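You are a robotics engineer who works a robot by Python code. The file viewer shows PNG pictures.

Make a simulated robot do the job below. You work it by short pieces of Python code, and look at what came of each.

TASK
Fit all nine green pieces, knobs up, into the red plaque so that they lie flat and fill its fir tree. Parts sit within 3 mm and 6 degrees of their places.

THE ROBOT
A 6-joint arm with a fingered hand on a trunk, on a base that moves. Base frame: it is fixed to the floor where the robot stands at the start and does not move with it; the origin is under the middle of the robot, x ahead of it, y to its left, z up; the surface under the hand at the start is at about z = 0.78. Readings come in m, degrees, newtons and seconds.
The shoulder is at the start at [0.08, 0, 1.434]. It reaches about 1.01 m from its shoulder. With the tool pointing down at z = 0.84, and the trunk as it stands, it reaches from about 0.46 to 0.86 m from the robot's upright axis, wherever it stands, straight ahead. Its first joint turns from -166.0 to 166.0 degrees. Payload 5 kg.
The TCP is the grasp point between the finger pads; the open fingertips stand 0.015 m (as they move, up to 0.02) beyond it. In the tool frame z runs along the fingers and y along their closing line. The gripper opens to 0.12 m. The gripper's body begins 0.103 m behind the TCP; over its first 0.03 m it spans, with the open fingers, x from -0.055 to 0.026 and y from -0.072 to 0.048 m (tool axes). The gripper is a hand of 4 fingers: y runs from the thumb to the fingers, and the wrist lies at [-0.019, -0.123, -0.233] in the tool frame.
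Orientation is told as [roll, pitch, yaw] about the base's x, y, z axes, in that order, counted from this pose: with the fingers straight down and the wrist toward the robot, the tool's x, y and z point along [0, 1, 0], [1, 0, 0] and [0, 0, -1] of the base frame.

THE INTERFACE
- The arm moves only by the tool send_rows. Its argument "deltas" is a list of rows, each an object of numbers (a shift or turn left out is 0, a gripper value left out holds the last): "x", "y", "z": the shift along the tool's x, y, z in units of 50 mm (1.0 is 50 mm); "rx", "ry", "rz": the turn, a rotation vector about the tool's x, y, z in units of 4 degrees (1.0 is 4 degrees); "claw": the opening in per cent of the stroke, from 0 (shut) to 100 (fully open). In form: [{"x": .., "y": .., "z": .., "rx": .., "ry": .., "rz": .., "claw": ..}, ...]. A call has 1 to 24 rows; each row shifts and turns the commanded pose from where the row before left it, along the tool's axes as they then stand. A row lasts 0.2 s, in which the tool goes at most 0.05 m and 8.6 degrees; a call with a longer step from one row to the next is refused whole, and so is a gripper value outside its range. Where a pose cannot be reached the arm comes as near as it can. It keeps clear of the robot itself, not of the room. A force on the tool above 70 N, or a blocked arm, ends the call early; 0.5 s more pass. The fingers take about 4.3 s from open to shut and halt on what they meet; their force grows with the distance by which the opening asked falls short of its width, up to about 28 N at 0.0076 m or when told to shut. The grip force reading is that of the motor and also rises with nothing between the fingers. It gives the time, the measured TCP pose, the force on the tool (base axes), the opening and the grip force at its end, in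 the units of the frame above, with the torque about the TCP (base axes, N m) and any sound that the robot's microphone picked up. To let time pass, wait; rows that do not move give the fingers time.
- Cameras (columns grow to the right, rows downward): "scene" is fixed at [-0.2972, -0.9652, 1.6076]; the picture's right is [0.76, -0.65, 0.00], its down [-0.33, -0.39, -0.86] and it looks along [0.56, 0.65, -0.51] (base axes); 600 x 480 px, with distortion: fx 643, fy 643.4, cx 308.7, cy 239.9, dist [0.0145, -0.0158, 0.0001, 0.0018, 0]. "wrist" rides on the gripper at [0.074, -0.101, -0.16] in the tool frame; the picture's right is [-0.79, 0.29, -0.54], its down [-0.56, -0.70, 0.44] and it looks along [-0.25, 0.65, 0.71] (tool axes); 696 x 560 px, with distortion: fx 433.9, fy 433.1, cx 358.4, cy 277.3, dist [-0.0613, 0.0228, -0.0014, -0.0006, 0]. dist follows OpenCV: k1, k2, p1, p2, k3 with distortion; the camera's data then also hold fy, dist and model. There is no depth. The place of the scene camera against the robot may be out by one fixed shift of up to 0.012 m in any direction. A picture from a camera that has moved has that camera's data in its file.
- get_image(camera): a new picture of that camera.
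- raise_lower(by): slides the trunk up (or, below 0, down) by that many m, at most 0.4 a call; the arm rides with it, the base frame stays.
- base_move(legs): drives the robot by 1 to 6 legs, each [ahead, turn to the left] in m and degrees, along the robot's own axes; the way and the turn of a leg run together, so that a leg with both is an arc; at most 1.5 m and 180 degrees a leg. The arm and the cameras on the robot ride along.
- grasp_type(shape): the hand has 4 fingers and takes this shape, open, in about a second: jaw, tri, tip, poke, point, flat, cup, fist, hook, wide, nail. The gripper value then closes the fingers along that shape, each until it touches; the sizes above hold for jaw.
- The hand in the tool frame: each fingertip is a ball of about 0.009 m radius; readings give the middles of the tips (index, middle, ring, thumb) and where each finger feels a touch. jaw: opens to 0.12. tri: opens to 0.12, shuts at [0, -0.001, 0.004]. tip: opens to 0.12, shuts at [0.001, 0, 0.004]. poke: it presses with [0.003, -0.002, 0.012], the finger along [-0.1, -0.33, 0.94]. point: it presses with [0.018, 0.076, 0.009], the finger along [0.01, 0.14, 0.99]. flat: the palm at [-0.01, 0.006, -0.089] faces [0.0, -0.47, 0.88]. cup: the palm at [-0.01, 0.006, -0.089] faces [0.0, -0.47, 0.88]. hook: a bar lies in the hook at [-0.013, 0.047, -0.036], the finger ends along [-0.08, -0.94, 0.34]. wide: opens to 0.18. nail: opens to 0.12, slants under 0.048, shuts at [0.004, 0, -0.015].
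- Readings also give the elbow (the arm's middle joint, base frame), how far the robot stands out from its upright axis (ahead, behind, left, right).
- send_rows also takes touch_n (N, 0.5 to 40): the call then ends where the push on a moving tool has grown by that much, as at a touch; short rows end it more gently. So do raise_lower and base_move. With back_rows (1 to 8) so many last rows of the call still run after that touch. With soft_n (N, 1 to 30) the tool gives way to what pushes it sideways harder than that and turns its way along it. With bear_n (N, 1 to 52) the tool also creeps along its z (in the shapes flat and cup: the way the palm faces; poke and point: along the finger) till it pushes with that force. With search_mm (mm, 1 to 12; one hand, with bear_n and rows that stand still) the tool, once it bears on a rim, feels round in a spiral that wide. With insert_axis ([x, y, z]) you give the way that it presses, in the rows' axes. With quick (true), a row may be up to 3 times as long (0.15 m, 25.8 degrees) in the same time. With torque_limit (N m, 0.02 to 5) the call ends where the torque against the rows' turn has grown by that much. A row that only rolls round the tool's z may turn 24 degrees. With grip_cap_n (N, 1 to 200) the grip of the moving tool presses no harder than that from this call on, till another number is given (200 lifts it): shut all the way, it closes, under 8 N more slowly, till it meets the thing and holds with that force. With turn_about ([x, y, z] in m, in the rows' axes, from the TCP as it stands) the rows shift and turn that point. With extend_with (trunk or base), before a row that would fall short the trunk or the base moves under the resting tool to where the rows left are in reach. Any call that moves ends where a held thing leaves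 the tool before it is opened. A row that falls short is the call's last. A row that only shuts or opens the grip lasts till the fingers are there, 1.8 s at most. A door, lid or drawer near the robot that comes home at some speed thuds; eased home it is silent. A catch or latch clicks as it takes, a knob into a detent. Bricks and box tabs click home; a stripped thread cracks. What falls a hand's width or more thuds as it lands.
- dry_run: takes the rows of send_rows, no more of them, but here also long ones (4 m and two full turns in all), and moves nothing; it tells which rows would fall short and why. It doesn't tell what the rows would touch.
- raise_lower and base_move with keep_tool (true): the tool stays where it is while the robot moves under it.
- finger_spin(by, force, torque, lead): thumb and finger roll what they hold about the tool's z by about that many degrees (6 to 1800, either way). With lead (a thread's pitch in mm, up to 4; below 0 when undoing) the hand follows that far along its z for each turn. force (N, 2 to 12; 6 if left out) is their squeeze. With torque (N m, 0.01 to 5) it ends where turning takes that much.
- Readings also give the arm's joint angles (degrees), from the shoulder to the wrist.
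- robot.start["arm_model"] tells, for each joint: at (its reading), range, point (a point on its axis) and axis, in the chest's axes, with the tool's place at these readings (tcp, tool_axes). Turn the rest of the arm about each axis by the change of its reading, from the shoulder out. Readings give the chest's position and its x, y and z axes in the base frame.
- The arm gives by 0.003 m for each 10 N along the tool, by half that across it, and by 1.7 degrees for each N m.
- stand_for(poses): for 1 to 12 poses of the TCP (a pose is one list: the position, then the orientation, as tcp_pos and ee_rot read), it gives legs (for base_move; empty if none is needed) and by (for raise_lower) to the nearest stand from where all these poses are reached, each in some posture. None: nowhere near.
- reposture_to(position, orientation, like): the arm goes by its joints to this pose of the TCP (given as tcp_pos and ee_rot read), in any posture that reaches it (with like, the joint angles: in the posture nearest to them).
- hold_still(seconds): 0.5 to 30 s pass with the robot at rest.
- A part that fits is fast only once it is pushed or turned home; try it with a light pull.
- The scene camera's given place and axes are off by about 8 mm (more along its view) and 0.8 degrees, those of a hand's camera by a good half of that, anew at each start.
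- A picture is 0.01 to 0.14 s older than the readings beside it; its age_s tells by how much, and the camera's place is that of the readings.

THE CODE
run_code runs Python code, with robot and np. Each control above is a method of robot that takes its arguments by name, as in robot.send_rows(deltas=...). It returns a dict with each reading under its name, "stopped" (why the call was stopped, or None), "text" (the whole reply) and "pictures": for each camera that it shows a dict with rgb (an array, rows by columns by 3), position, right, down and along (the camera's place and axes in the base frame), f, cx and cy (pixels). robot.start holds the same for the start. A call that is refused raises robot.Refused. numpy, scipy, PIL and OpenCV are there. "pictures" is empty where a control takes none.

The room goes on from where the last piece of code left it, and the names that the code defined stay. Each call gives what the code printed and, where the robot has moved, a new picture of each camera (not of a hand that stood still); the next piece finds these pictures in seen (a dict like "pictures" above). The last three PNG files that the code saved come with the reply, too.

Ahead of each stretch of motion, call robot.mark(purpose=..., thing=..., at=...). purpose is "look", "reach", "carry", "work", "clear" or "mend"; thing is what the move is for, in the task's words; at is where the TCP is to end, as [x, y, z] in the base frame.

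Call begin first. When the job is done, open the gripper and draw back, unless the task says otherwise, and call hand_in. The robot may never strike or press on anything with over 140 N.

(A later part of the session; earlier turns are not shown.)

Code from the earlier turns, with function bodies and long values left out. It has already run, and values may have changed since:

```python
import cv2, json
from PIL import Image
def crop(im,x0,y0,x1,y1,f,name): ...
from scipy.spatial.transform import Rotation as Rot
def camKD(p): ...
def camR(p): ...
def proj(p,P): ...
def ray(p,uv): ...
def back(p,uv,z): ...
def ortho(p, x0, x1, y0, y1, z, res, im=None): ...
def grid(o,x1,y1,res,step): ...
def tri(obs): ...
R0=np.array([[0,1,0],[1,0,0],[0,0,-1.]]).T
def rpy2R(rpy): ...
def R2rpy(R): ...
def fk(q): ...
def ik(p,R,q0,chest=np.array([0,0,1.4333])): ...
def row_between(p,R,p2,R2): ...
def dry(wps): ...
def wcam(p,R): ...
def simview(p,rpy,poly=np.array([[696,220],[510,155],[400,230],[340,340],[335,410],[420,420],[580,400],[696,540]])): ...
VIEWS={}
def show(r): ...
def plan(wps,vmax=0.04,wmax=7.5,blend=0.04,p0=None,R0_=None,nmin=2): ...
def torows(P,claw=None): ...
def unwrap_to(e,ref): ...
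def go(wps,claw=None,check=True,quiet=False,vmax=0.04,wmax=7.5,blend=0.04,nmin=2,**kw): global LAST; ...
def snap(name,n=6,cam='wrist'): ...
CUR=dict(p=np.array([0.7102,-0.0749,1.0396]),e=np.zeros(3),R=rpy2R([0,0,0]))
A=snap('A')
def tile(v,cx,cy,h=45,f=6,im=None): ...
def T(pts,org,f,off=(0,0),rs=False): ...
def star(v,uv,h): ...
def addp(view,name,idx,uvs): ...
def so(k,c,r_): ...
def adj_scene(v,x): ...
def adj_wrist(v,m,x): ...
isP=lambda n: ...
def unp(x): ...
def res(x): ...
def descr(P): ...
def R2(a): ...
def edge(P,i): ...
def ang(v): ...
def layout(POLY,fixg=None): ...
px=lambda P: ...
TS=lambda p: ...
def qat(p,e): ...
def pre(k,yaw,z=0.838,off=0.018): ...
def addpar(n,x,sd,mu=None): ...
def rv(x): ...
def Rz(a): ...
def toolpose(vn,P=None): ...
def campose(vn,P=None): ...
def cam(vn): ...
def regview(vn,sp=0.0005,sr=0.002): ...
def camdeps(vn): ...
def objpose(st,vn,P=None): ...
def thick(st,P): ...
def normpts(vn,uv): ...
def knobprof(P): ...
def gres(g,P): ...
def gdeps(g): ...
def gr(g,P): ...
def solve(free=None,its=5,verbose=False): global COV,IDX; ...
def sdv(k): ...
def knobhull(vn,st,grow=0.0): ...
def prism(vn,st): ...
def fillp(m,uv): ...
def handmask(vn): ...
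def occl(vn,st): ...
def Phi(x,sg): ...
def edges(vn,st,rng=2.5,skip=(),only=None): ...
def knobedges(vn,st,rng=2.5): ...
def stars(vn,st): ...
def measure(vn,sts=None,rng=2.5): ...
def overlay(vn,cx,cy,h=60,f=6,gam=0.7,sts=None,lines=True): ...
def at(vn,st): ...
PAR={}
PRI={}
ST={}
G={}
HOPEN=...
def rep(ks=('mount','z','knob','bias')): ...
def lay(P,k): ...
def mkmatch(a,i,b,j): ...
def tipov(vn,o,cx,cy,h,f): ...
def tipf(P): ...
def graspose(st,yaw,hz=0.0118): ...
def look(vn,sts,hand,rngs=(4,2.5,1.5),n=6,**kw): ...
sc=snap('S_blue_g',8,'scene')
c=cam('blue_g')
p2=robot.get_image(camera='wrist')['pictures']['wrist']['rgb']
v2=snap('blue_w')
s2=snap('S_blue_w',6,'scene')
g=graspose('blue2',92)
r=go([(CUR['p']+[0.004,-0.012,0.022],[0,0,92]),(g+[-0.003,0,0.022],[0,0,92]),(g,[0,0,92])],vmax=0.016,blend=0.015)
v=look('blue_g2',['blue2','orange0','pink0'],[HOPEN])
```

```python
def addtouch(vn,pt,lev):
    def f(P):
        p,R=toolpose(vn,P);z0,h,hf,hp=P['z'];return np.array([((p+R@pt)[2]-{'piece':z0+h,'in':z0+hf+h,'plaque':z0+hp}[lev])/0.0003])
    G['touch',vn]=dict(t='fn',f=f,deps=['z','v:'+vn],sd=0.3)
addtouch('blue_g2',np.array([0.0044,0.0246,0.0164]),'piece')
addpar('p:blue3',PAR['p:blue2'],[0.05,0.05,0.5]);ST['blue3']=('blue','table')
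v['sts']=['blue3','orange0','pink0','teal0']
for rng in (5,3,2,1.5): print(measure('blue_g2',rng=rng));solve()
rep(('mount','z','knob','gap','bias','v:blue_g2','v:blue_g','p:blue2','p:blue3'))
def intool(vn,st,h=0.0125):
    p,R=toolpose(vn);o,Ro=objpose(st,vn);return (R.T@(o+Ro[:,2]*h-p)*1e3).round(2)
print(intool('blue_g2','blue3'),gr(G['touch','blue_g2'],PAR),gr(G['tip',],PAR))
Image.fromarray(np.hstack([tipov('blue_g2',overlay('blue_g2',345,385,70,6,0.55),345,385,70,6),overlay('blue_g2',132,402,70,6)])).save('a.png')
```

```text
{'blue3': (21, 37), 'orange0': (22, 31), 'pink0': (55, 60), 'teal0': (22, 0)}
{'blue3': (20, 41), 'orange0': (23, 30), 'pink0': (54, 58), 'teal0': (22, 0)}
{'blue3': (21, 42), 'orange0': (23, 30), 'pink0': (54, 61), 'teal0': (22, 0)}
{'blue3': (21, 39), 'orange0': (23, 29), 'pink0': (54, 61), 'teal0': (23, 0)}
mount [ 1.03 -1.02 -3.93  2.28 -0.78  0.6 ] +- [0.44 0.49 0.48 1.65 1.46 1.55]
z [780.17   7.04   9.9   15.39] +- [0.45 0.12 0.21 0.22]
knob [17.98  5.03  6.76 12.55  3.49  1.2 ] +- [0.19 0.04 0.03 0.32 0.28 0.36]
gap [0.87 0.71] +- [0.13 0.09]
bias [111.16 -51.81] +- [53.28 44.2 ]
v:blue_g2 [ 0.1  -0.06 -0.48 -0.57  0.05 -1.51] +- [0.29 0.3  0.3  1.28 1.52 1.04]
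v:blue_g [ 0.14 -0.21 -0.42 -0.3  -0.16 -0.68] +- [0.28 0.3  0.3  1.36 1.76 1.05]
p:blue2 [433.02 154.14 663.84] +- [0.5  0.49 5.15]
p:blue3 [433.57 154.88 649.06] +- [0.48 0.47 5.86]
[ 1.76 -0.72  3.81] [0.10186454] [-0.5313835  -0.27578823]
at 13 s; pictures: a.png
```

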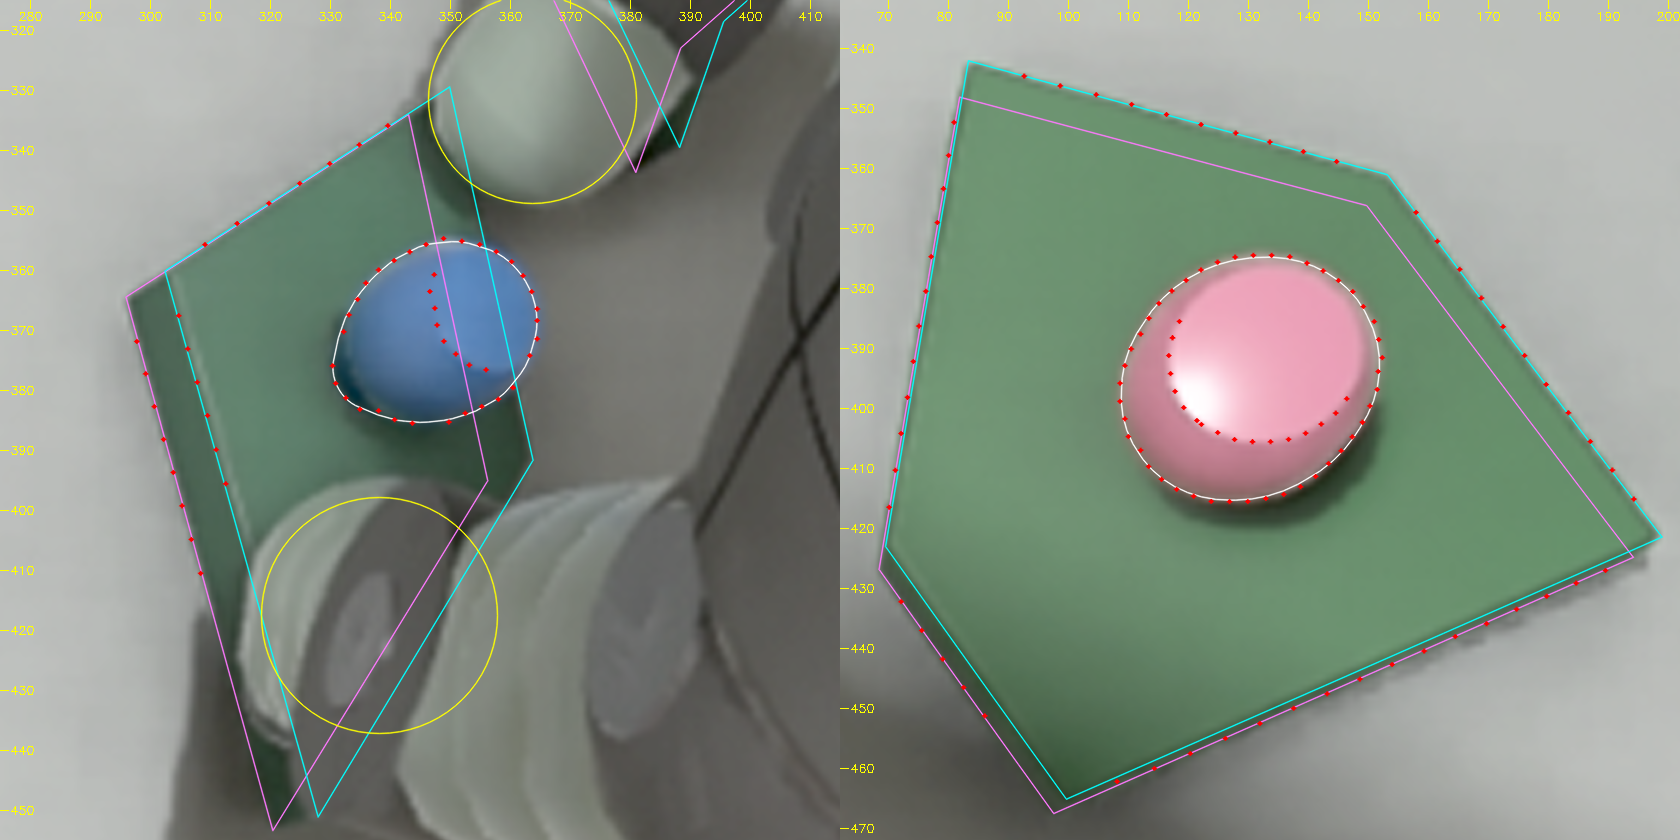

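```python
robot.mark(purpose='reach',thing='green piece with the blue knob',at=[0.4336,0.1548,0.8045])
r=go([([0.4336,0.1548,0.8045],[0,0,92])],claw=15,grip_cap_n=8)
HMID=HOPEN.copy()
v=look('blue_g3',['orange0','pink0'],[HOPEN])
for rng in (3,1.5): print(measure('blue_g3',rng=rng));solve()
print(intool('blue_g3','blue3'));rep(['v:blue_g3'])
Image.fromarray(tipov('blue_g3',overlay('blue_g3',345,385,80,7,0.55,sts=['blue3']),345,385,80,7)).save('a.png')
```

```text
rows 2 err mm [ 1.3  0.4 -0.3] deg [ 0.  -0.1  0. ]
{'stopped': None, 't': 13.8, 'tcp_pos': [0.4349, 0.1552, 0.8042], 'ee_rot': [0.0, -0.1, 92.0], 'contact_force': [0.7, 0.2, 0.6], 'torque': [0.02, -0.03, 0.03], 'width': 0.02, 'gripper_force': 0.1, 'fingertips': [[0.0026, 0.0142, 0.004], [-0.0103, -0.0041, -0.0567], [-0.0338, -0.0086, -0.0672], [0.0001, -0.0191, 0.0031]], 'joint angles': [-4.9, -0.1, 0.0, 98.4, 37.2, -94.8, -82.7], "joints allow a turn about the tool's z of": [60.0, -40.0], 'robot x, y, heading': [-0.0012, 0.0017, 0.2], 'chest position': [-0.0005, 0.0001, 1.4332]}
{'orange0': (22, 28), 'pink0': (55, 60)}
{'orange0': (22, 28), 'pink0': (55, 61)}
[ 1.35 -0.23  4.08]
v:blue_g3 [ 0.02 -0.06 -0.32  1.3  -0.61 -0.66] +- [0.25 0.26 0.28 1.15 1.63 0.93]
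at 14 s; pictures: scene, wrist, a.png
```

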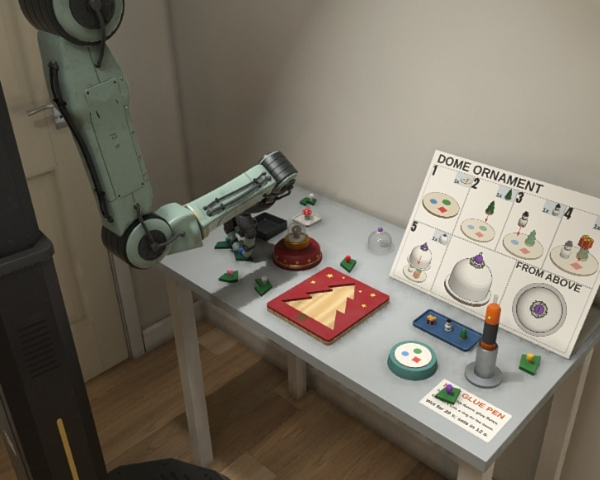

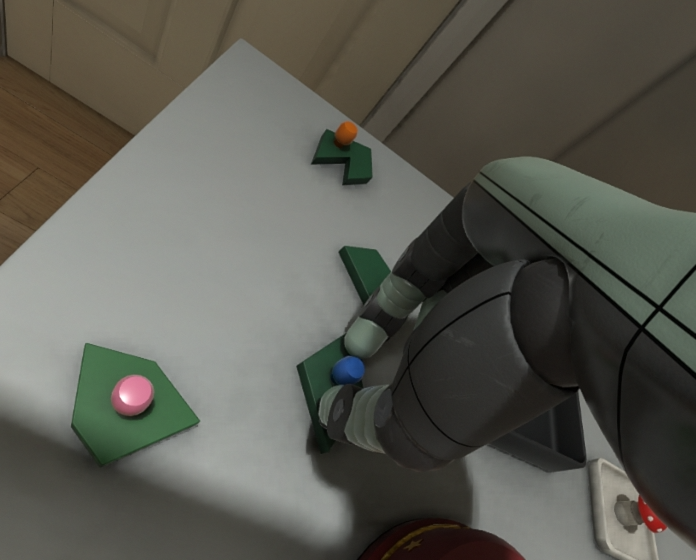

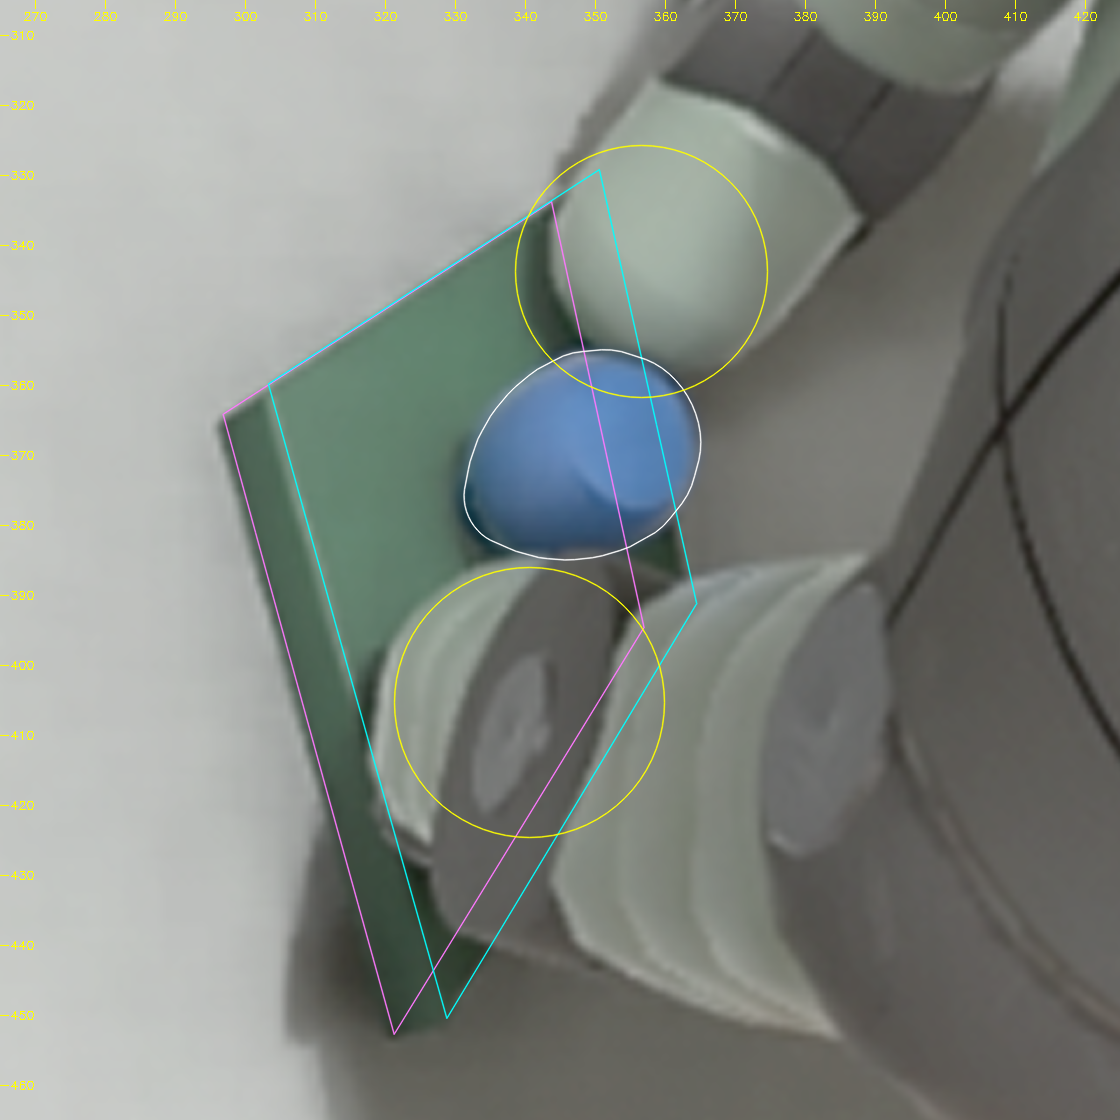

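```python
r=robot.send_rows(deltas=[{'claw':0},{},{}],grip_cap_n=8);LAST=r;print(r['text'])
v=look('blue_c',['orange0','pink0'],[HOPEN])
for rng in (3,1.5): print(measure('blue_c',rng=rng));solve()
Image.fromarray(tipov('blue_c',overlay('blue_c',345,385,80,7,0.55,sts=['blue3']),345,385,80,7)).save('a.png')
```

```text
t: 15.5
tcp_pos: [0.4349, 0.1552, 0.8042]
ee_rot: [0.0, -0.1, 92.0]
contact_force: [-0.1, 0.0, 0.1]
mean force: [0.27, -0.06, 0.16]
torque: [-0.02, -0.04, 0.01]
width: 0.0096
gripper_force: 8.2
shape: tip
fingertips: [[0.0034, 0.0121, 0.0057], [-0.0114, -0.0047, -0.0671], [-0.0334, -0.007, -0.0754], [0.0001, -0.0143, 0.0025]]
touch: [[0.0025, 0.0057, 0.005], -, -, [0.0015, -0.0077, 0.0035]]
joint angles: [-4.9, -0.1, 0.0, 98.4, 37.2, -94.8, -82.7]
elbow: [0.1169, 0.0049, 1.0241]
joints allow a turn about the tool's z of: [60.0, -40.0]
trunk travel left (down, up): [-0.713, 0.127]
robot x, y, heading: [-0.0012, 0.0017, 0.2]
stands out: [0.503, 0.296, 0.338, 0.338]
chest position: [-0.0005, 0.0001, 1.4333]
chest axes: [[1.0, 0.0, 0.0], [0.0, 1.0, 0.0], [0.0, 0.0, 1.0]]
{'orange0': (22, 29), 'pink0': (53, 60)}
{'orange0': (22, 28), 'pink0': (53, 61)}
at 15 s; pictures: scene, wrist, a.png
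```

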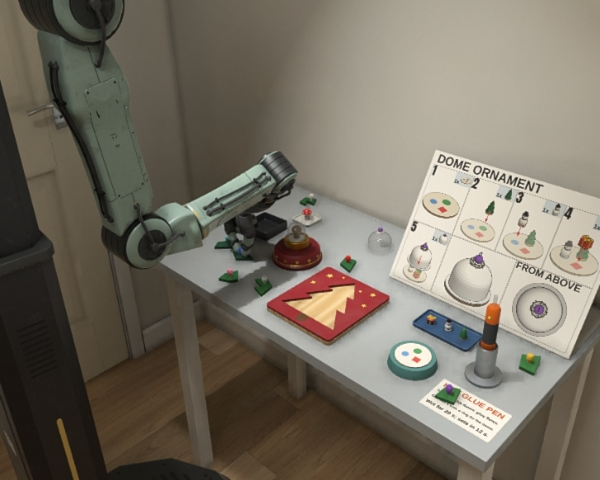

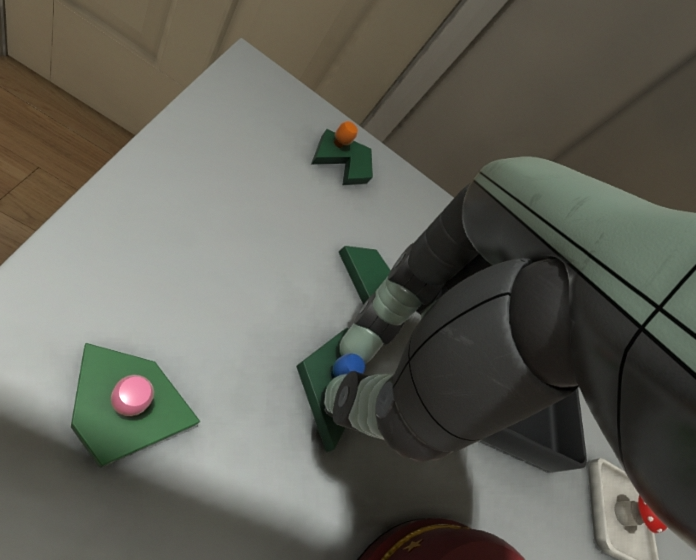

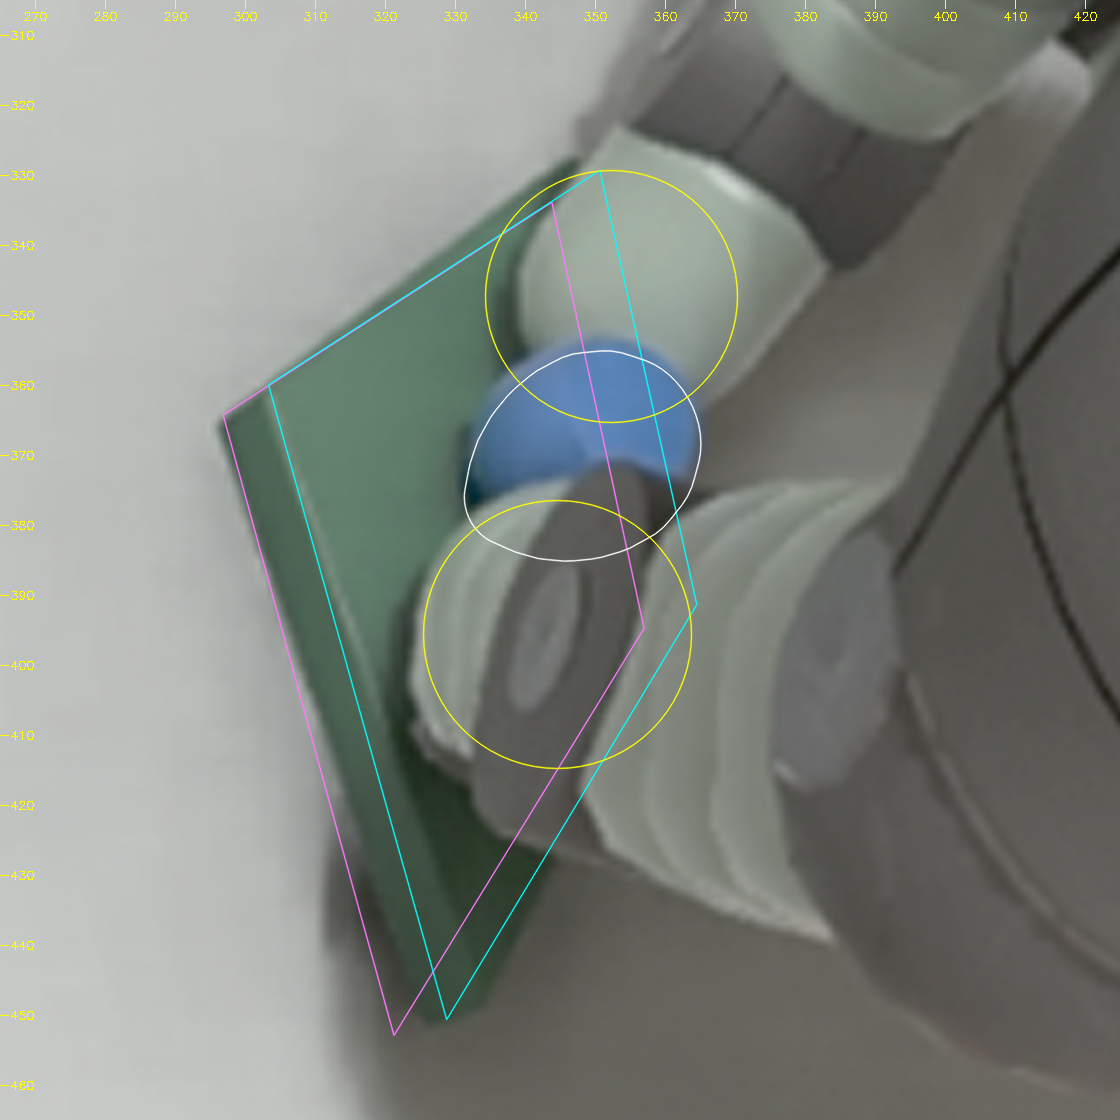

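```python
HCL=np.array([[696,210],[545,154],[500,156],[476,168],[462,188],[408,240],[391,266],[384,281],[375,291],[371,299],[360,304],[346,322],[347,330],[339,341],[338,350],[341,357],[346,352],[353,351],[361,354],[367,362],[366,371],[359,371],[352,369],[346,372],[335,376],[326,385],[322,398],[322,410],[331,417],[333,424],[344,429],[352,429],[360,435],[382,441],[396,455],[420,464],[450,457],[490,440],[578,392],[610,450],[645,505],[696,548]])
def held(vn,k,th_rel,zt=0.0166,tilt=(0,0),sz=0.0006):
    """new in-hand state for this view"""
    st=k+'H_'+vn;ST[st]=(k,'held');t=[x for x in LAST.get('touch',[]) if x is not None]
    m=np.mean([LAST['touch'][0],LAST['touch'][3]],0) if len(t)>=2 else np.array([0.002,-0.001,0.004])
    x=R0@np.r_[m[:2],zt]
    addpar('p:'+st,np.r_[x,tilt,th_rel],[0.003,0.003,sz,0.06,0.06,0.2])
    mm=R0@m
    def f(P):
        x=P['p:'+st];Rr=rv([x[3],x[4],0]);return (Rr.T@(mm-x[:3]))[:2]/0.0005
    G['grip',vn]=dict(t='fn',f=f,deps=['p:'+st],sd=0.5)
    VIEWS[vn]['sts'].append(st);return st
def hrep(st): print(st,(PAR['p:'+st]*[1e3,1e3,1e3,57.3,57.3,57.3]).round(2),'+-',(sdv('p:'+st)*[1e3,1e3,1e3,57.3,57.3,57.3]).round(2))
v['hand']=[HCL]
st=held('blue_c','blue',PAR['p:blue3'][2]-np.radians(92-2))
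for rng in (4,2.5,1.5): print(measure('blue_c',[st],rng=rng));solve()
hrep(st);print(gr(G['grip','blue_c'],PAR)*.5,np.degrees(PAR['p:blue3'][2])-92)
print((prism('blue_c',st)[1][:,2]-PAR['z'][0])*1e3)
Image.fromarray(overlay('blue_c',345,385,80,7,0.55)).save('a.png')
```

```text
{'blueH_blue_c': (32, 10)}
{'blueH_blue_c': (31, 10)}
{'blueH_blue_c': (31, 12)}
blueH_blue_c [ -0.02   1.83 -16.51  -1.33   1.69 -51.  ] +- [0.41 0.33 0.47 0.6  0.63 0.41]
[-1.33958191 -0.1130452 ] -54.80782568192498
[-0.96101504  0.27449837  1.16028161 -0.41945867]
at 15 s; pictures: a.png
```

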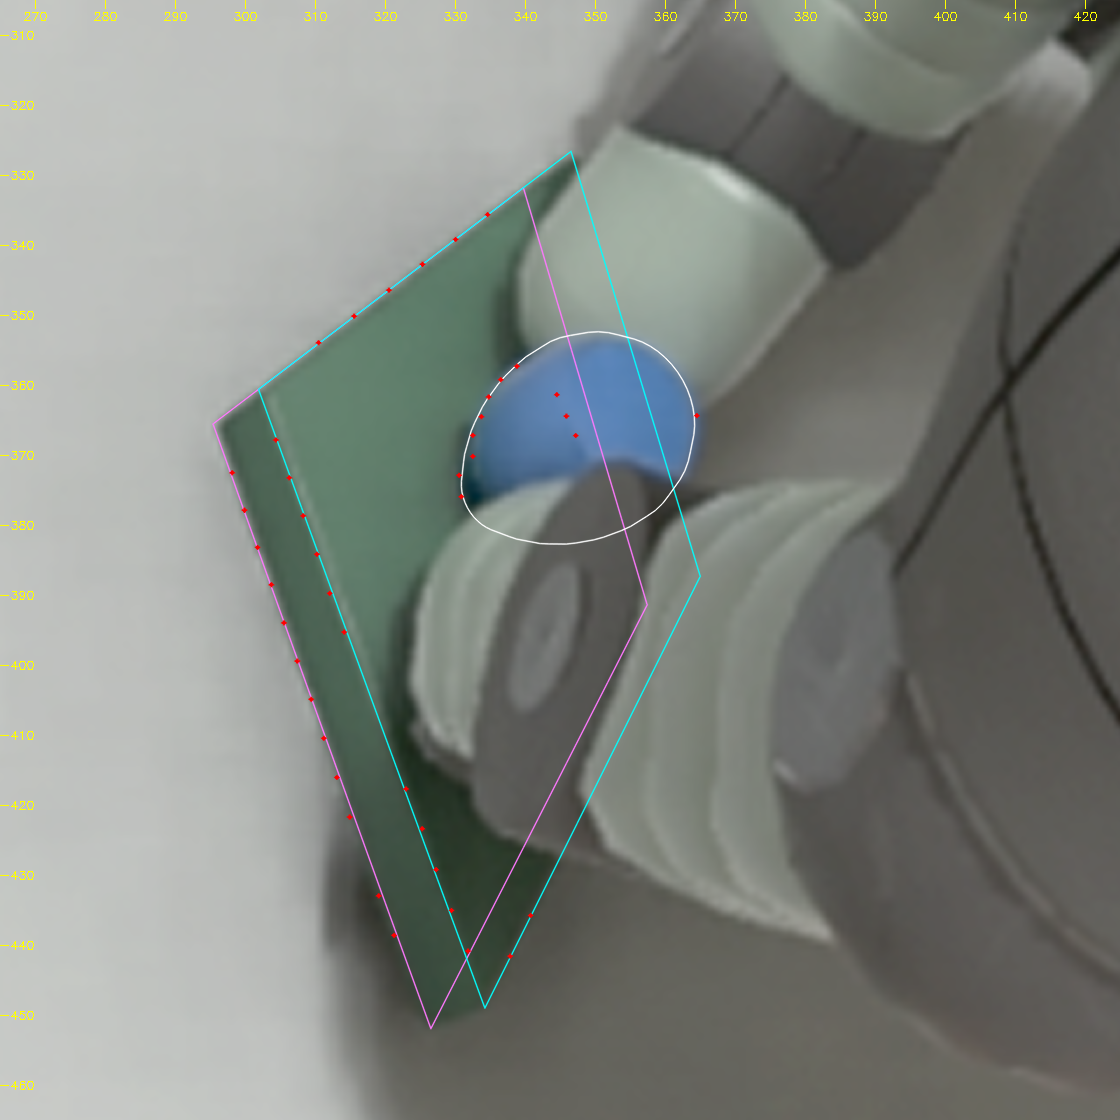

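```python
addpar('tb',[0,0],0.001)
def held(vn,k,th_rel,zt=0.0166,tilt=(0,0),sz=0.0006,st_=0.04):
    st=k+'H_'+vn;ST[st]=(k,'held');t=[x for x in LAST.get('touch',[]) if x is not None]
    m=np.mean([LAST['touch'][0],LAST['touch'][3]],0) if len(t)>=2 else np.array([0.002,-0.001,0.004])
    mm=R0@m;x=R0@np.r_[m[:2],zt]-np.r_[PAR['tb'],0]
    addpar('p:'+st,np.r_[x,tilt,th_rel],[0.003,0.003,sz,st_,st_,0.2])
    def f(P):
        x=P['p:'+st];Rr=rv([x[3],x[4],0]);return ((Rr.T@(mm-x[:3]))[:2]-P['tb'])/0.0004
    G['grip',vn]=dict(t='fn',f=f,deps=['p:'+st,'tb'],sd=0.4)
    if st not in VIEWS[vn]['sts']: VIEWS[vn]['sts'].append(st)
    return st
st=held('blue_c','blue',np.radians(-51),st_=0.01)
for rng in (2.5,1.5): measure('blue_c',[st],rng=rng);solve()
hrep(st)
def placepose(k,st,dz,yawref,tilt=0.0,off=(0,0),dth=0.0):
    """TCP pose that puts the held piece dz above its seat"""
    x=PAR['p:'+st];z0,h,hf,hp=PAR['z'];o,Rp=objpose(PLQ,None);t=PAR['p:'+k+'T']
    tgt=Rp@np.r_[t[:2]+np.array(off),0]+o;tgt[2]=z0+hf+h+dz
    Q=Rp@Rz(t[2]+np.radians(dth))@(rv([x[3]*tilt,x[4]*tilt,0])@Rz(x[5])).T
    return tgt-Q@x[:3],unwrap_to(Rot.from_matrix(Q).as_euler('xyz',degrees=True),[0,0,yawref])
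PLQ='plq'
p,e=placepose('blue',st,0.014,50);print(p,e)
robot.mark(purpose='carry',thing='green piece with the blue knob',at=(p-[0,0,0.014]).tolist())
r=go([(CUR['p']+[0,0,0.05],CUR['e']),(p+[0.0,0.01,0.03],e),(p,e)],vmax=0.035,blend=[0.03,0.05])
v=look('blue_h',['plq'],[HCL]);st=held('blue_h','blue',PAR['p:'+st][5])
Image.fromarray(overlay('blue_h',330,380,110,5,0.6)).save('a.png')
```

```text
blueH_blue_c [  0.12   1.73 -16.67  -0.68   0.77 -50.79] +- [0.43 0.4  0.49 0.39 0.42 0.28]
[ 0.41050584 -0.18028035  0.82803138] [ 0.          0.         50.78434119]
rows 14 err mm [-0.1 -0.5  0.2] deg [0.2  0.   0.22]
{'stopped': None, 't': 18.7, 'tcp_pos': [0.4104, -0.1808, 0.8282], 'ee_rot': [0.2, 0.0, 51.0], 'contact_force': [-0.4, 0.4, 0.4], 'torque': [0.01, -0.04, -0.02], 'width': 0.0096, 'gripper_force': 7.9, 'fingertips': [[0.0034, 0.0121, 0.0057], [-0.0109, -0.0031, -0.0681], [-0.0327, -0.0047, -0.0784], [0.0001, -0.0143, 0.0025]], 'touch': [[0.0028, 0.0057, 0.0051], None, None, [0.0018, -0.0078, 0.0039]], 'joint angles': [46.9, 2.1, 0.0, 100.0, 37.9, -104.4, -88.7], "joints allow a turn about the tool's z of": [70.0, -20.0], 'robot x, y, heading': [-0.0012, 0.0017, 0.2], 'chest position': [-0.0005, -0.0, 1.4333]}
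at 19 s; pictures: scene, wrist, a.png
```

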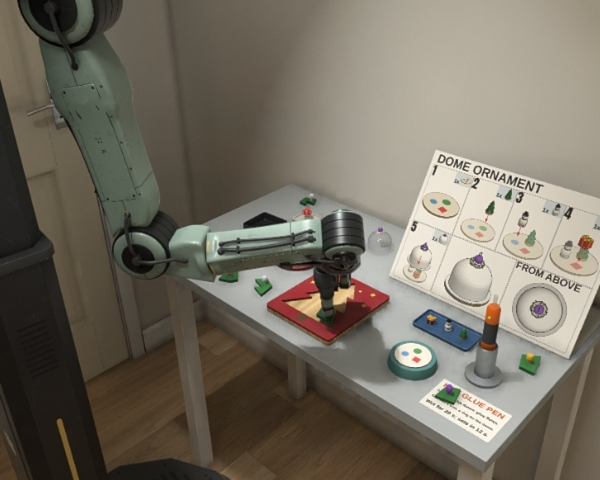

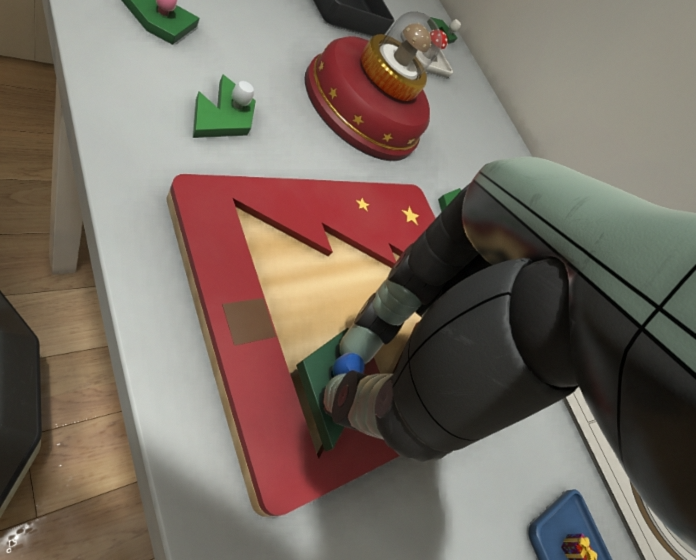

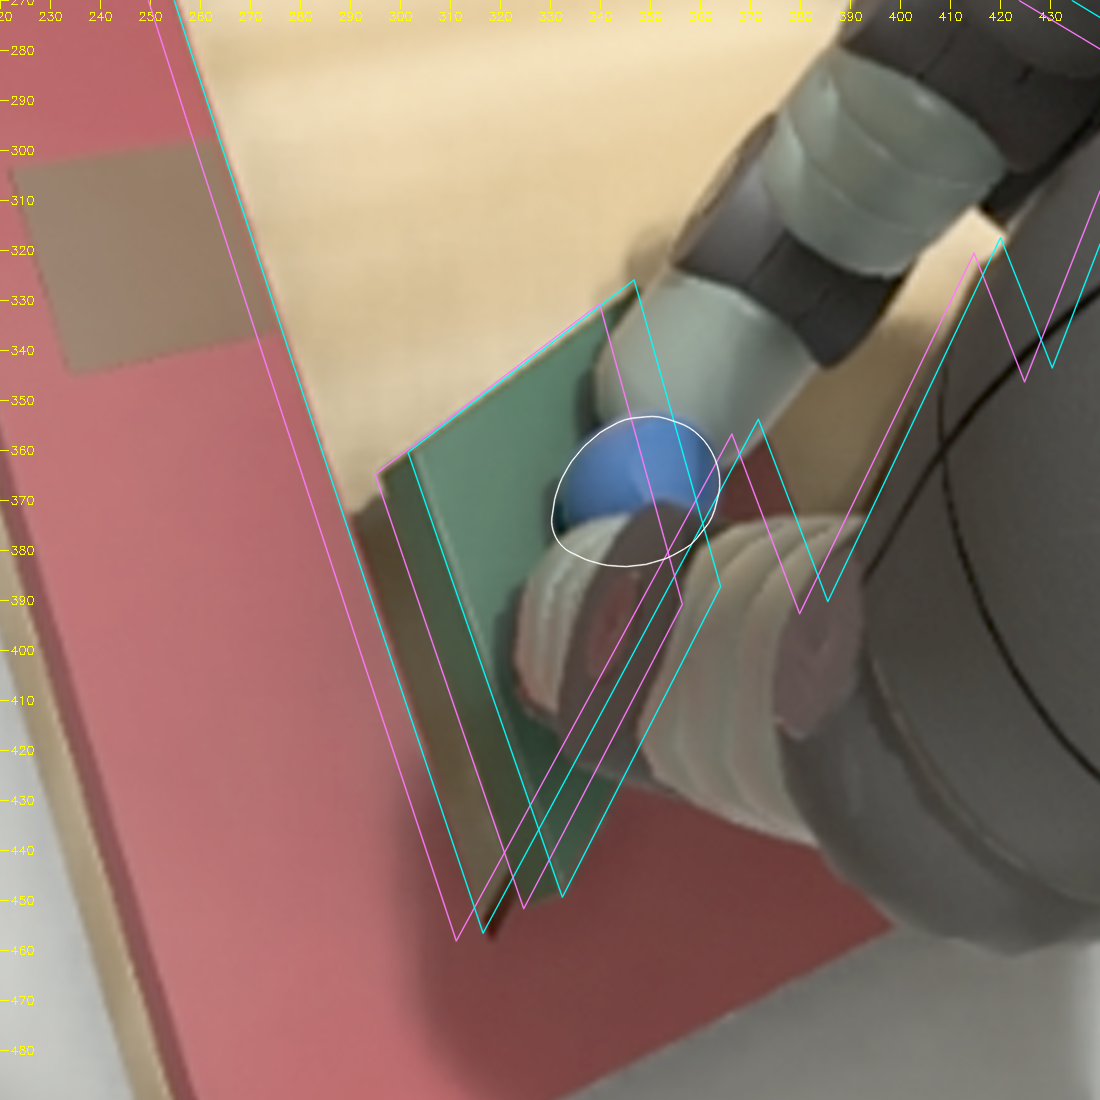

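```python
src=open('fitlib.py').read()
src=src.replace("x=P['p:'+st]\n    if mode=='plaque'","x=P[pk(st)]\n    if mode=='plaque'").replace("['z','p:'+g['st']]","['z',pk(g['st'])]")
src=src.replace("z0,h,hf,hp=P['z'];return hp-hf if","z0,h,hf,hp=P['z'];return 1e-6 if ST[st][0]=='trunk' else hp-hf if")
src=src.replace("hole=ST[st][1]=='plaque'","hole=ST[st][0]=='t'")
src=src.replace("        ns=int((L-2*mg)//seg)\n","        if ST[st][0]=='rim': mg=L*0.07\n        ns=int((L-2*mg)//seg)\n")
src=src.replace("            w=max(0,(pb-p)@nn) if vis else 0\n","            w=max(0,(pb-p)@nn) if vis else 0\n            if ST[st][0]=='rim' and (0.15<w<=4.5 or np.random.rand()<0.5): continue\n")
src+="\ndef pk(st): return 'p:'+st.replace('rim','plq').replace('trunk','plq')\n"
open('fitlib.py','w').write(src);exec(src)
cA=cam('A');zP=PAR['z'][0]+PAR['z'][3]
o=ortho(cA,0.33,0.59,-0.26,-0.01,zP,0.0002);Image.fromarray(o).save('b.png')
# rim and trunk corners, first guess from the earlier top-down picture of view A
def fromA(pts): return back(cA,proj(A,np.array([[0.63-r_*0.00025,-0.02-c_*0.00025,0.79] for c_,r_ in pts])),zP)[:,:2]
addpar('s:rim',fromA([(57,328),(777,251),(861,1054),(141,1129)]),0.005);addpar('s:trunk',fromA([(442,970),(532,961),(541,1055),(452,1064)]),0.003)
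ST['rim']=('rim','plaque');ST['trunk']=('trunk','plaque')
PL=['plq','rim','trunk']
def measure(vn,sts=None,rng=2.5):
    o={}
    for st in (VIEWS[vn]['sts'] if sts is None else sts):
        if ST[st][0]=='t': o[st]=(edges(vn,st,rng),stars(vn,st))
        elif ST[st][1]=='plaque': o[st]=edges(vn,st,rng,skip=(0,) if ST[st][0]=='trunk' else ())
        else: o[st]=(edges(vn,st,rng,only=VIEWS[vn].get('only',{}).get(st)),knobedges(vn,st,rng) if vn[0]!='S' else 0)
    return o
for vn in('A','B','S','blue_h'): VIEWS[vn]['sts']+=['rim','trunk']
VIEWS['S']['sts'].remove('trunk');VIEWS['blue_h']['sts']+=['grey0','pink0']
for rng in (4,2.5,1.5):
    for vn in('A','B','S'): measure(vn,[x for x in PL if x in VIEWS[vn]['sts']],rng=min(rng,2.5) if vn!='S' else 1.2)
    print(measure('blue_h',rng=rng));solve(verbose=['blue_h'] if rng==1.5 else False)
rep(('mount','z','knob','gap','bias','tb','v:blue_h','v:A','v:B'));hrep(st)
def fitrep(vn,k,st):
    """offset of the held piece from its seat, and clearances of its lower edges"""
    t,b=prism(vn,st);o,Rp=objpose(PLQ,None);tg=np.c_[lay(PAR,k),np.zeros(len(t))]@Rp.T+o
    d=(b[:,:2]-tg[:,:2]);a=b[:,:2]-b[:,:2].mean(0);c=tg[:,:2]-tg[:,:2].mean(0)
    th=np.degrees(np.arctan2((c[:,0]*a[:,1]-c[:,1]*a[:,0]).sum(),(a*c).sum()))
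    print(k,'offset mm',(d.mean(0)*1e3).round(2),'turn %.2f'%th,'bottom over floor',((b[:,2]-PAR['z'][0]-PAR['z'][2])*1e3).round(1))
fitrep('blue_h','blue',st)
Image.fromarray(np.hstack([overlay('blue_h',330,390,75,6,0.6),overlay('blue_h',300,300,225,2,0.8)])).save('a.png')
```

```text
{'plq': (107, 1), 'blueH_blue_h': (29, 10), 'rim': 42, 'trunk': 15, 'grey0': (31, 30), 'pink0': (21, 9)}
{'plq': (104, 1), 'blueH_blue_h': (28, 10), 'rim': 45, 'trunk': 15, 'grey0': (32, 31), 'pink0': (21, 11)}
{'plq': (105, 1), 'blueH_blue_h': (27, 10), 'rim': 53, 'trunk': 15, 'grey0': (32, 27), 'pink0': (21, 10)}
('grip', 'blue_h') 2 med 0.04 max 0.06
('e', 'blue_h', 'plq') 105 med 0.06 max 0.61
('s', 'blue_h', 'plq') 2 med 0.33 max 0.48
('e', 'blue_h', 'blueH_blue_h') 27 med 0.06 max 0.26
('k', 'blue_h', 'blueH_blue_h') 10 med 0.36 max 1.30
('e', 'blue_h', 'rim') 53 med 0.07 max 0.42
('e', 'blue_h', 'trunk') 15 med 0.07 max 0.21
('e', 'blue_h', 'grey0') 32 med 0.12 max 0.90
('k', 'blue_h', 'grey0') 27 med 0.14 max 2.44
('e', 'blue_h', 'pink0') 21 med 0.16 max 0.88
('k', 'blue_h', 'pink0') 10 med 0.69 max 1.16
mount [ 1.2  -1.27 -3.6   1.73 -1.15  0.63] +- [0.35 0.37 0.4  1.19 1.14 1.22]
z [780.1    7.35   9.89  15.6 ] +- [0.35 0.07 0.13 0.14]
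knob [17.66  5.01  6.77 12.38  3.44  0.76] +- [0.14 0.03 0.03 0.26 0.21 0.25]
gap [0.9  0.67] +- [0.11 0.08]
bias [  -3.86 -102.99] +- [27.39 33.08]
tb [-1.28 -0.03] +- [0.45 0.43]
v:blue_h [-0.12  0.69 -0.66  2.18 -0.9  -0.49] +- [0.35 0.34 0.29 1.12 1.14 0.91]
v:A [ 0.75 -0.25  0.32 -0.06 -1.89  2.23] +- [0.35 0.34 0.3  1.25 1.46 0.94]
v:B [-0.22 -0.33  0.62  0.41  1.67 -0.99] +- [0.27 0.29 0.27 1.24 1.3  0.81]
blueH_blue_h [  0.31   2.14 -16.46  -1.    -0.1  -51.64] +- [0.4  0.36 0.46 0.55 0.77 0.4 ]
blue offset mm [-0.51  0.8 ] turn -0.71 bottom over floor [13.7 14.  13.9 13.5]
at 19 s; pictures: b.png, a.png
```

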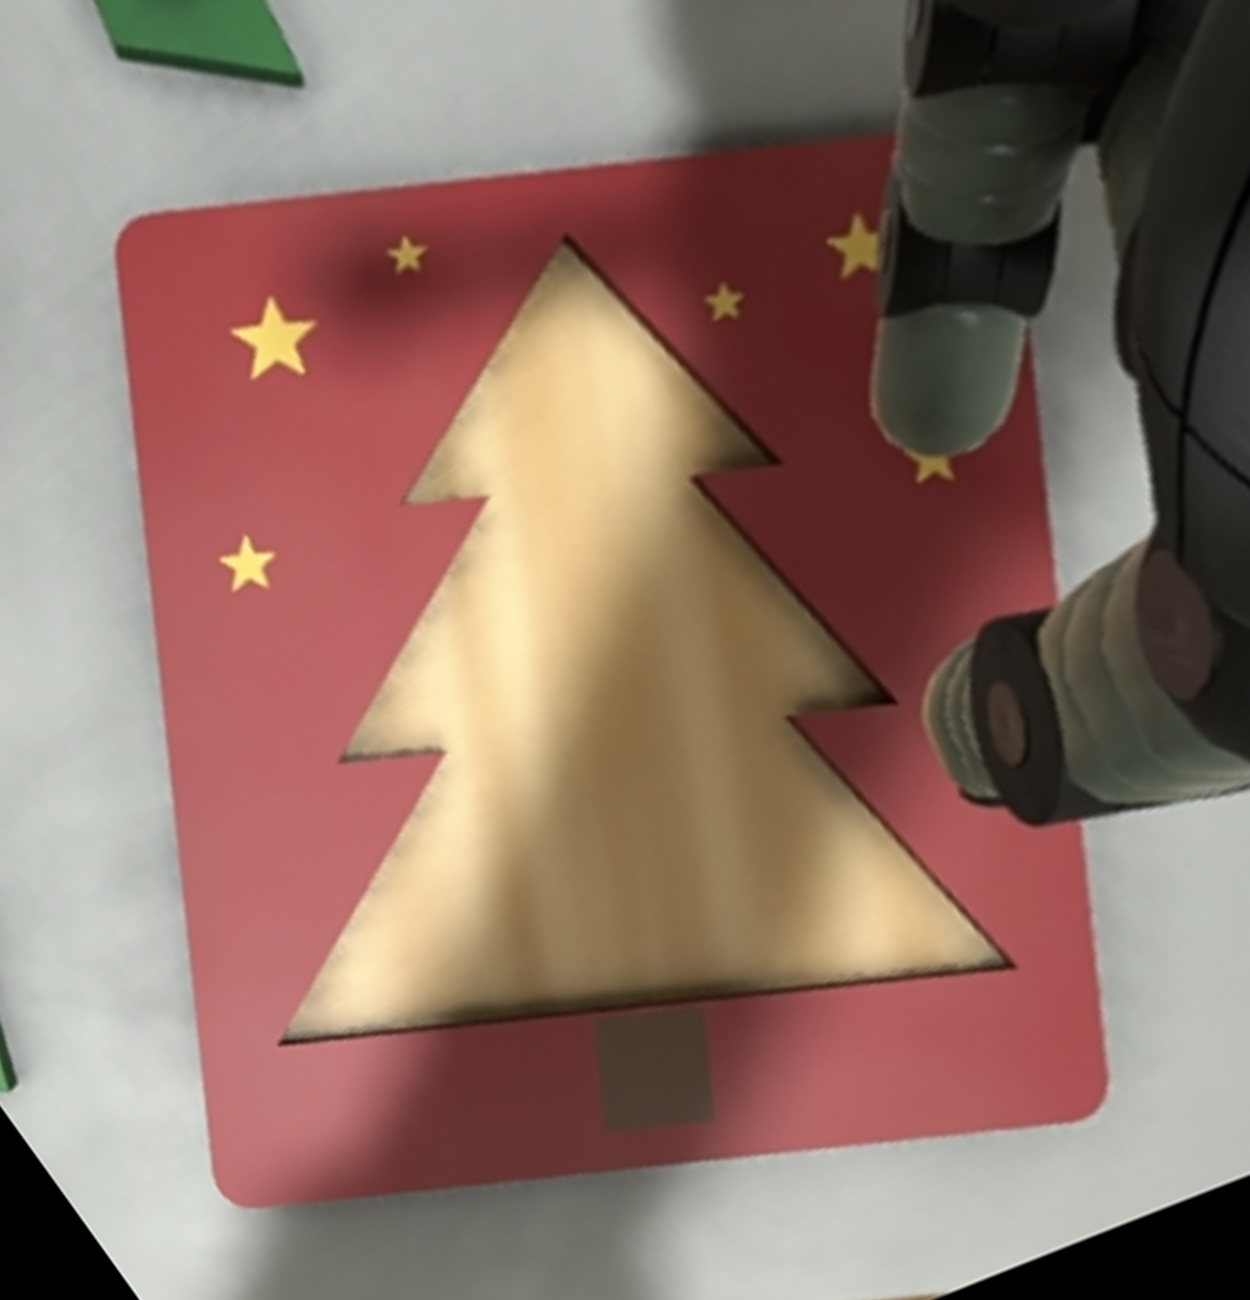

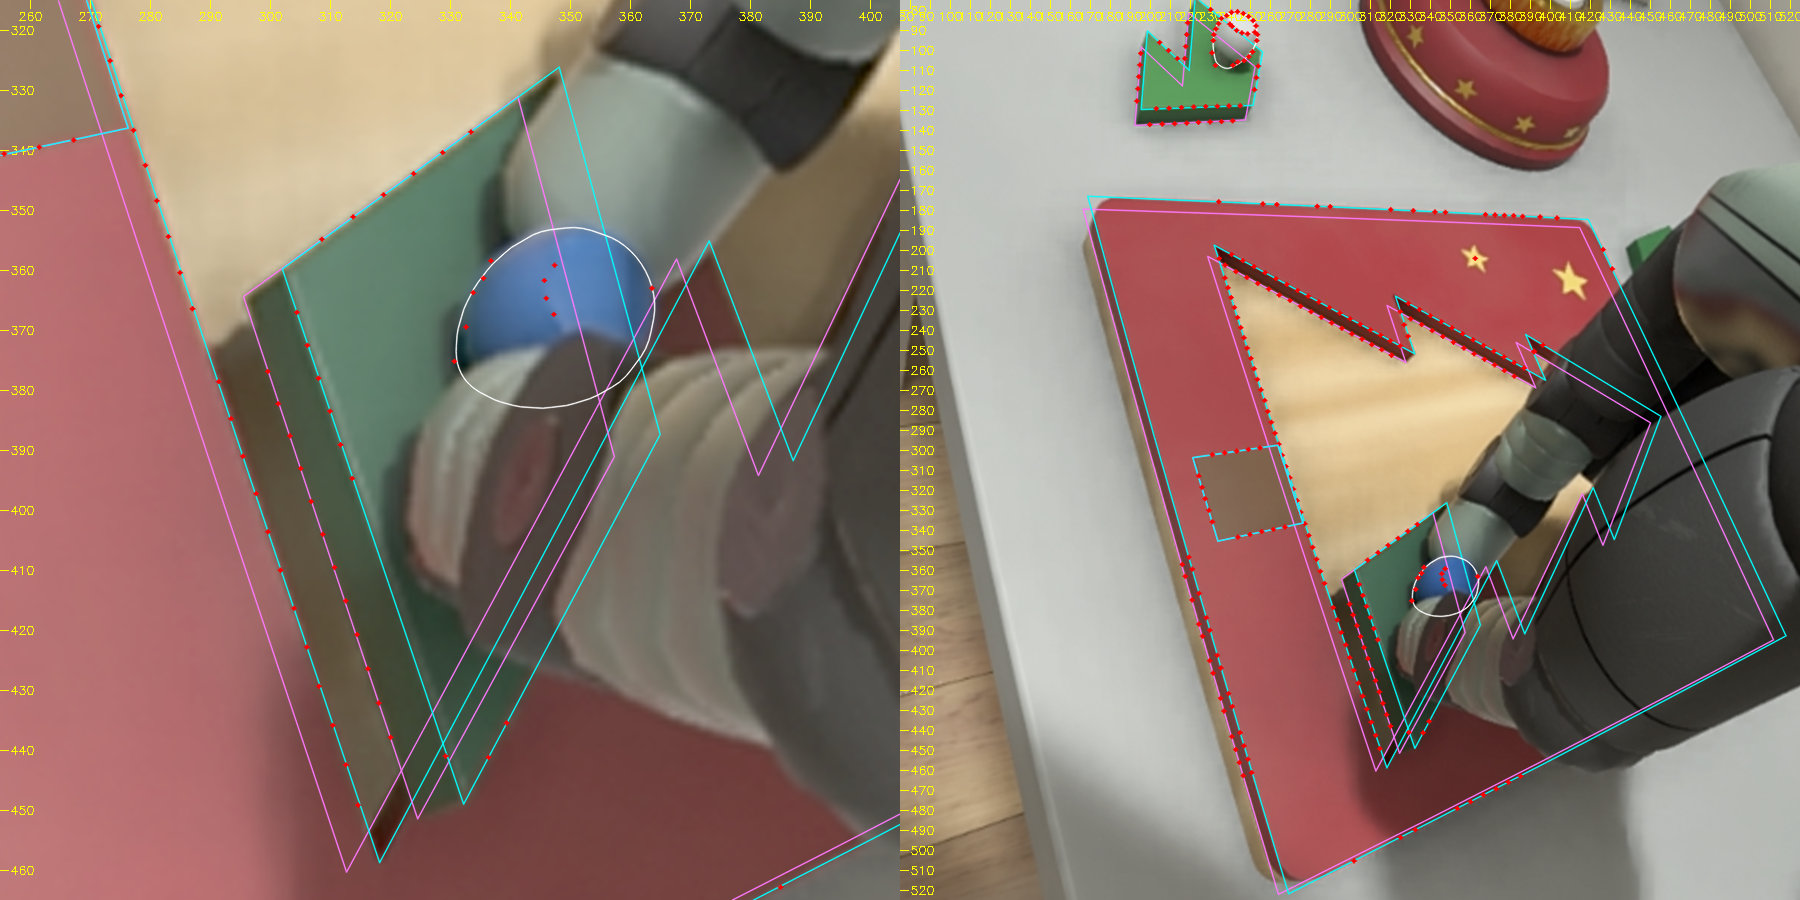

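```python
def corr(vn,k,st,dz,tilt=0.0,off=(0,0),dth=0.0):
    """commanded pose that gives the wanted true pose, with the present tracking error kept"""
    p,e=placepose(k,st,dz,CUR['e'][2],tilt,off,dth);pt,Rt=toolpose(vn);cm=VIEWS[vn]['cmd']
    et=unwrap_to(R2rpy(Rt),e);return cm[:3]+p-pt,cm[3:]+e-et
def relook(vn,k,st0,others=(),rngs=(3,1.5),same=True):
    v=look(vn,PL+list(others),[HCL]);x=PAR['p:'+st0].copy();st=held(vn,k,x[5],zt=-PRI['p:'+st0][0][2]);PAR['p:'+st][:]=x
    if same:
        G['same',vn]=dict(t='fn',f=lambda P:(P['p:'+st]-P['p:'+st0])/[0.0002,0.0002,0.0002,0.008,0.008,0.008],deps=['p:'+st,'p:'+st0])
    for rng in rngs: o=measure(vn,rng=rng);solve()
    print(o);hrep(st);rep(['v:'+vn]);fitrep(vn,k,st);return st
p,e=corr('blue_h','blue',st,0.0075,off=(0.0001,0.0002));print(p,e)
r=go([(p,e)],vmax=0.005,nmin=3)
st=relook('blue_h2','blue',st,['grey0','pink0'])
Image.fromarray(overlay('blue_h2',330,390,75,6,0.6)).save('a.png')
```

```text
[ 0.41109928 -0.18086664  0.82178668] [-0.32451906 -0.04477841 51.49192783]
rows 3 err mm [ 0.   2.2 -0.6] deg [ 0.02  0.04 -0.19]
{'stopped': None, 't': 19.4, 'tcp_pos': [0.4111, -0.1787, 0.8212], 'ee_rot': [-0.3, 0.0, 51.3], 'contact_force': [-0.1, 0.0, -0.9], 'torque': [0.0, 0.03, 0.01], 'width': 0.008, 'gripper_force': 7.7, 'fingertips': [[0.0034, 0.0121, 0.0057], [-0.0109, -0.0031, -0.0681], [-0.0327, -0.0047, -0.0784], [0.0019, -0.0142, 0.0038]], 'touch': [[0.0029, 0.0061, 0.0046], None, None, [0.0025, -0.0074, 0.0039]], 'joint angles': [46.8, 2.0, 0.0, 99.1, 37.6, -103.5, -90.0], "joints allow a turn about the tool's z of": [70.0, -20.0], 'robot x, y, heading': [-0.0012, 0.0017, 0.2], 'chest position': [-0.0005, 0.0001, 1.4333]}
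{'plq': (92, 1), 'rim': 64, 'trunk': 17, 'grey0': (32, 28), 'pink0': (14, 0), 'blueH_blue_h2': (10, 16)}
blueH_blue_h2 [  0.28   2.78 -16.59  -1.48   0.5  -52.13] +- [0.38 0.35 0.36 0.52 0.68 0.5 ]
v:blue_h2 [ 0.14 -1.35  0.43  0.11 -0.77 -0.41] +- [0.29 0.28 0.25 1.01 1.03 0.83]
blue offset mm [0.19 0.51] turn -0.72 bottom over floor [7.1 8.1 8.3 7.1]
at 19 s; pictures: scene, wrist, a.png
```

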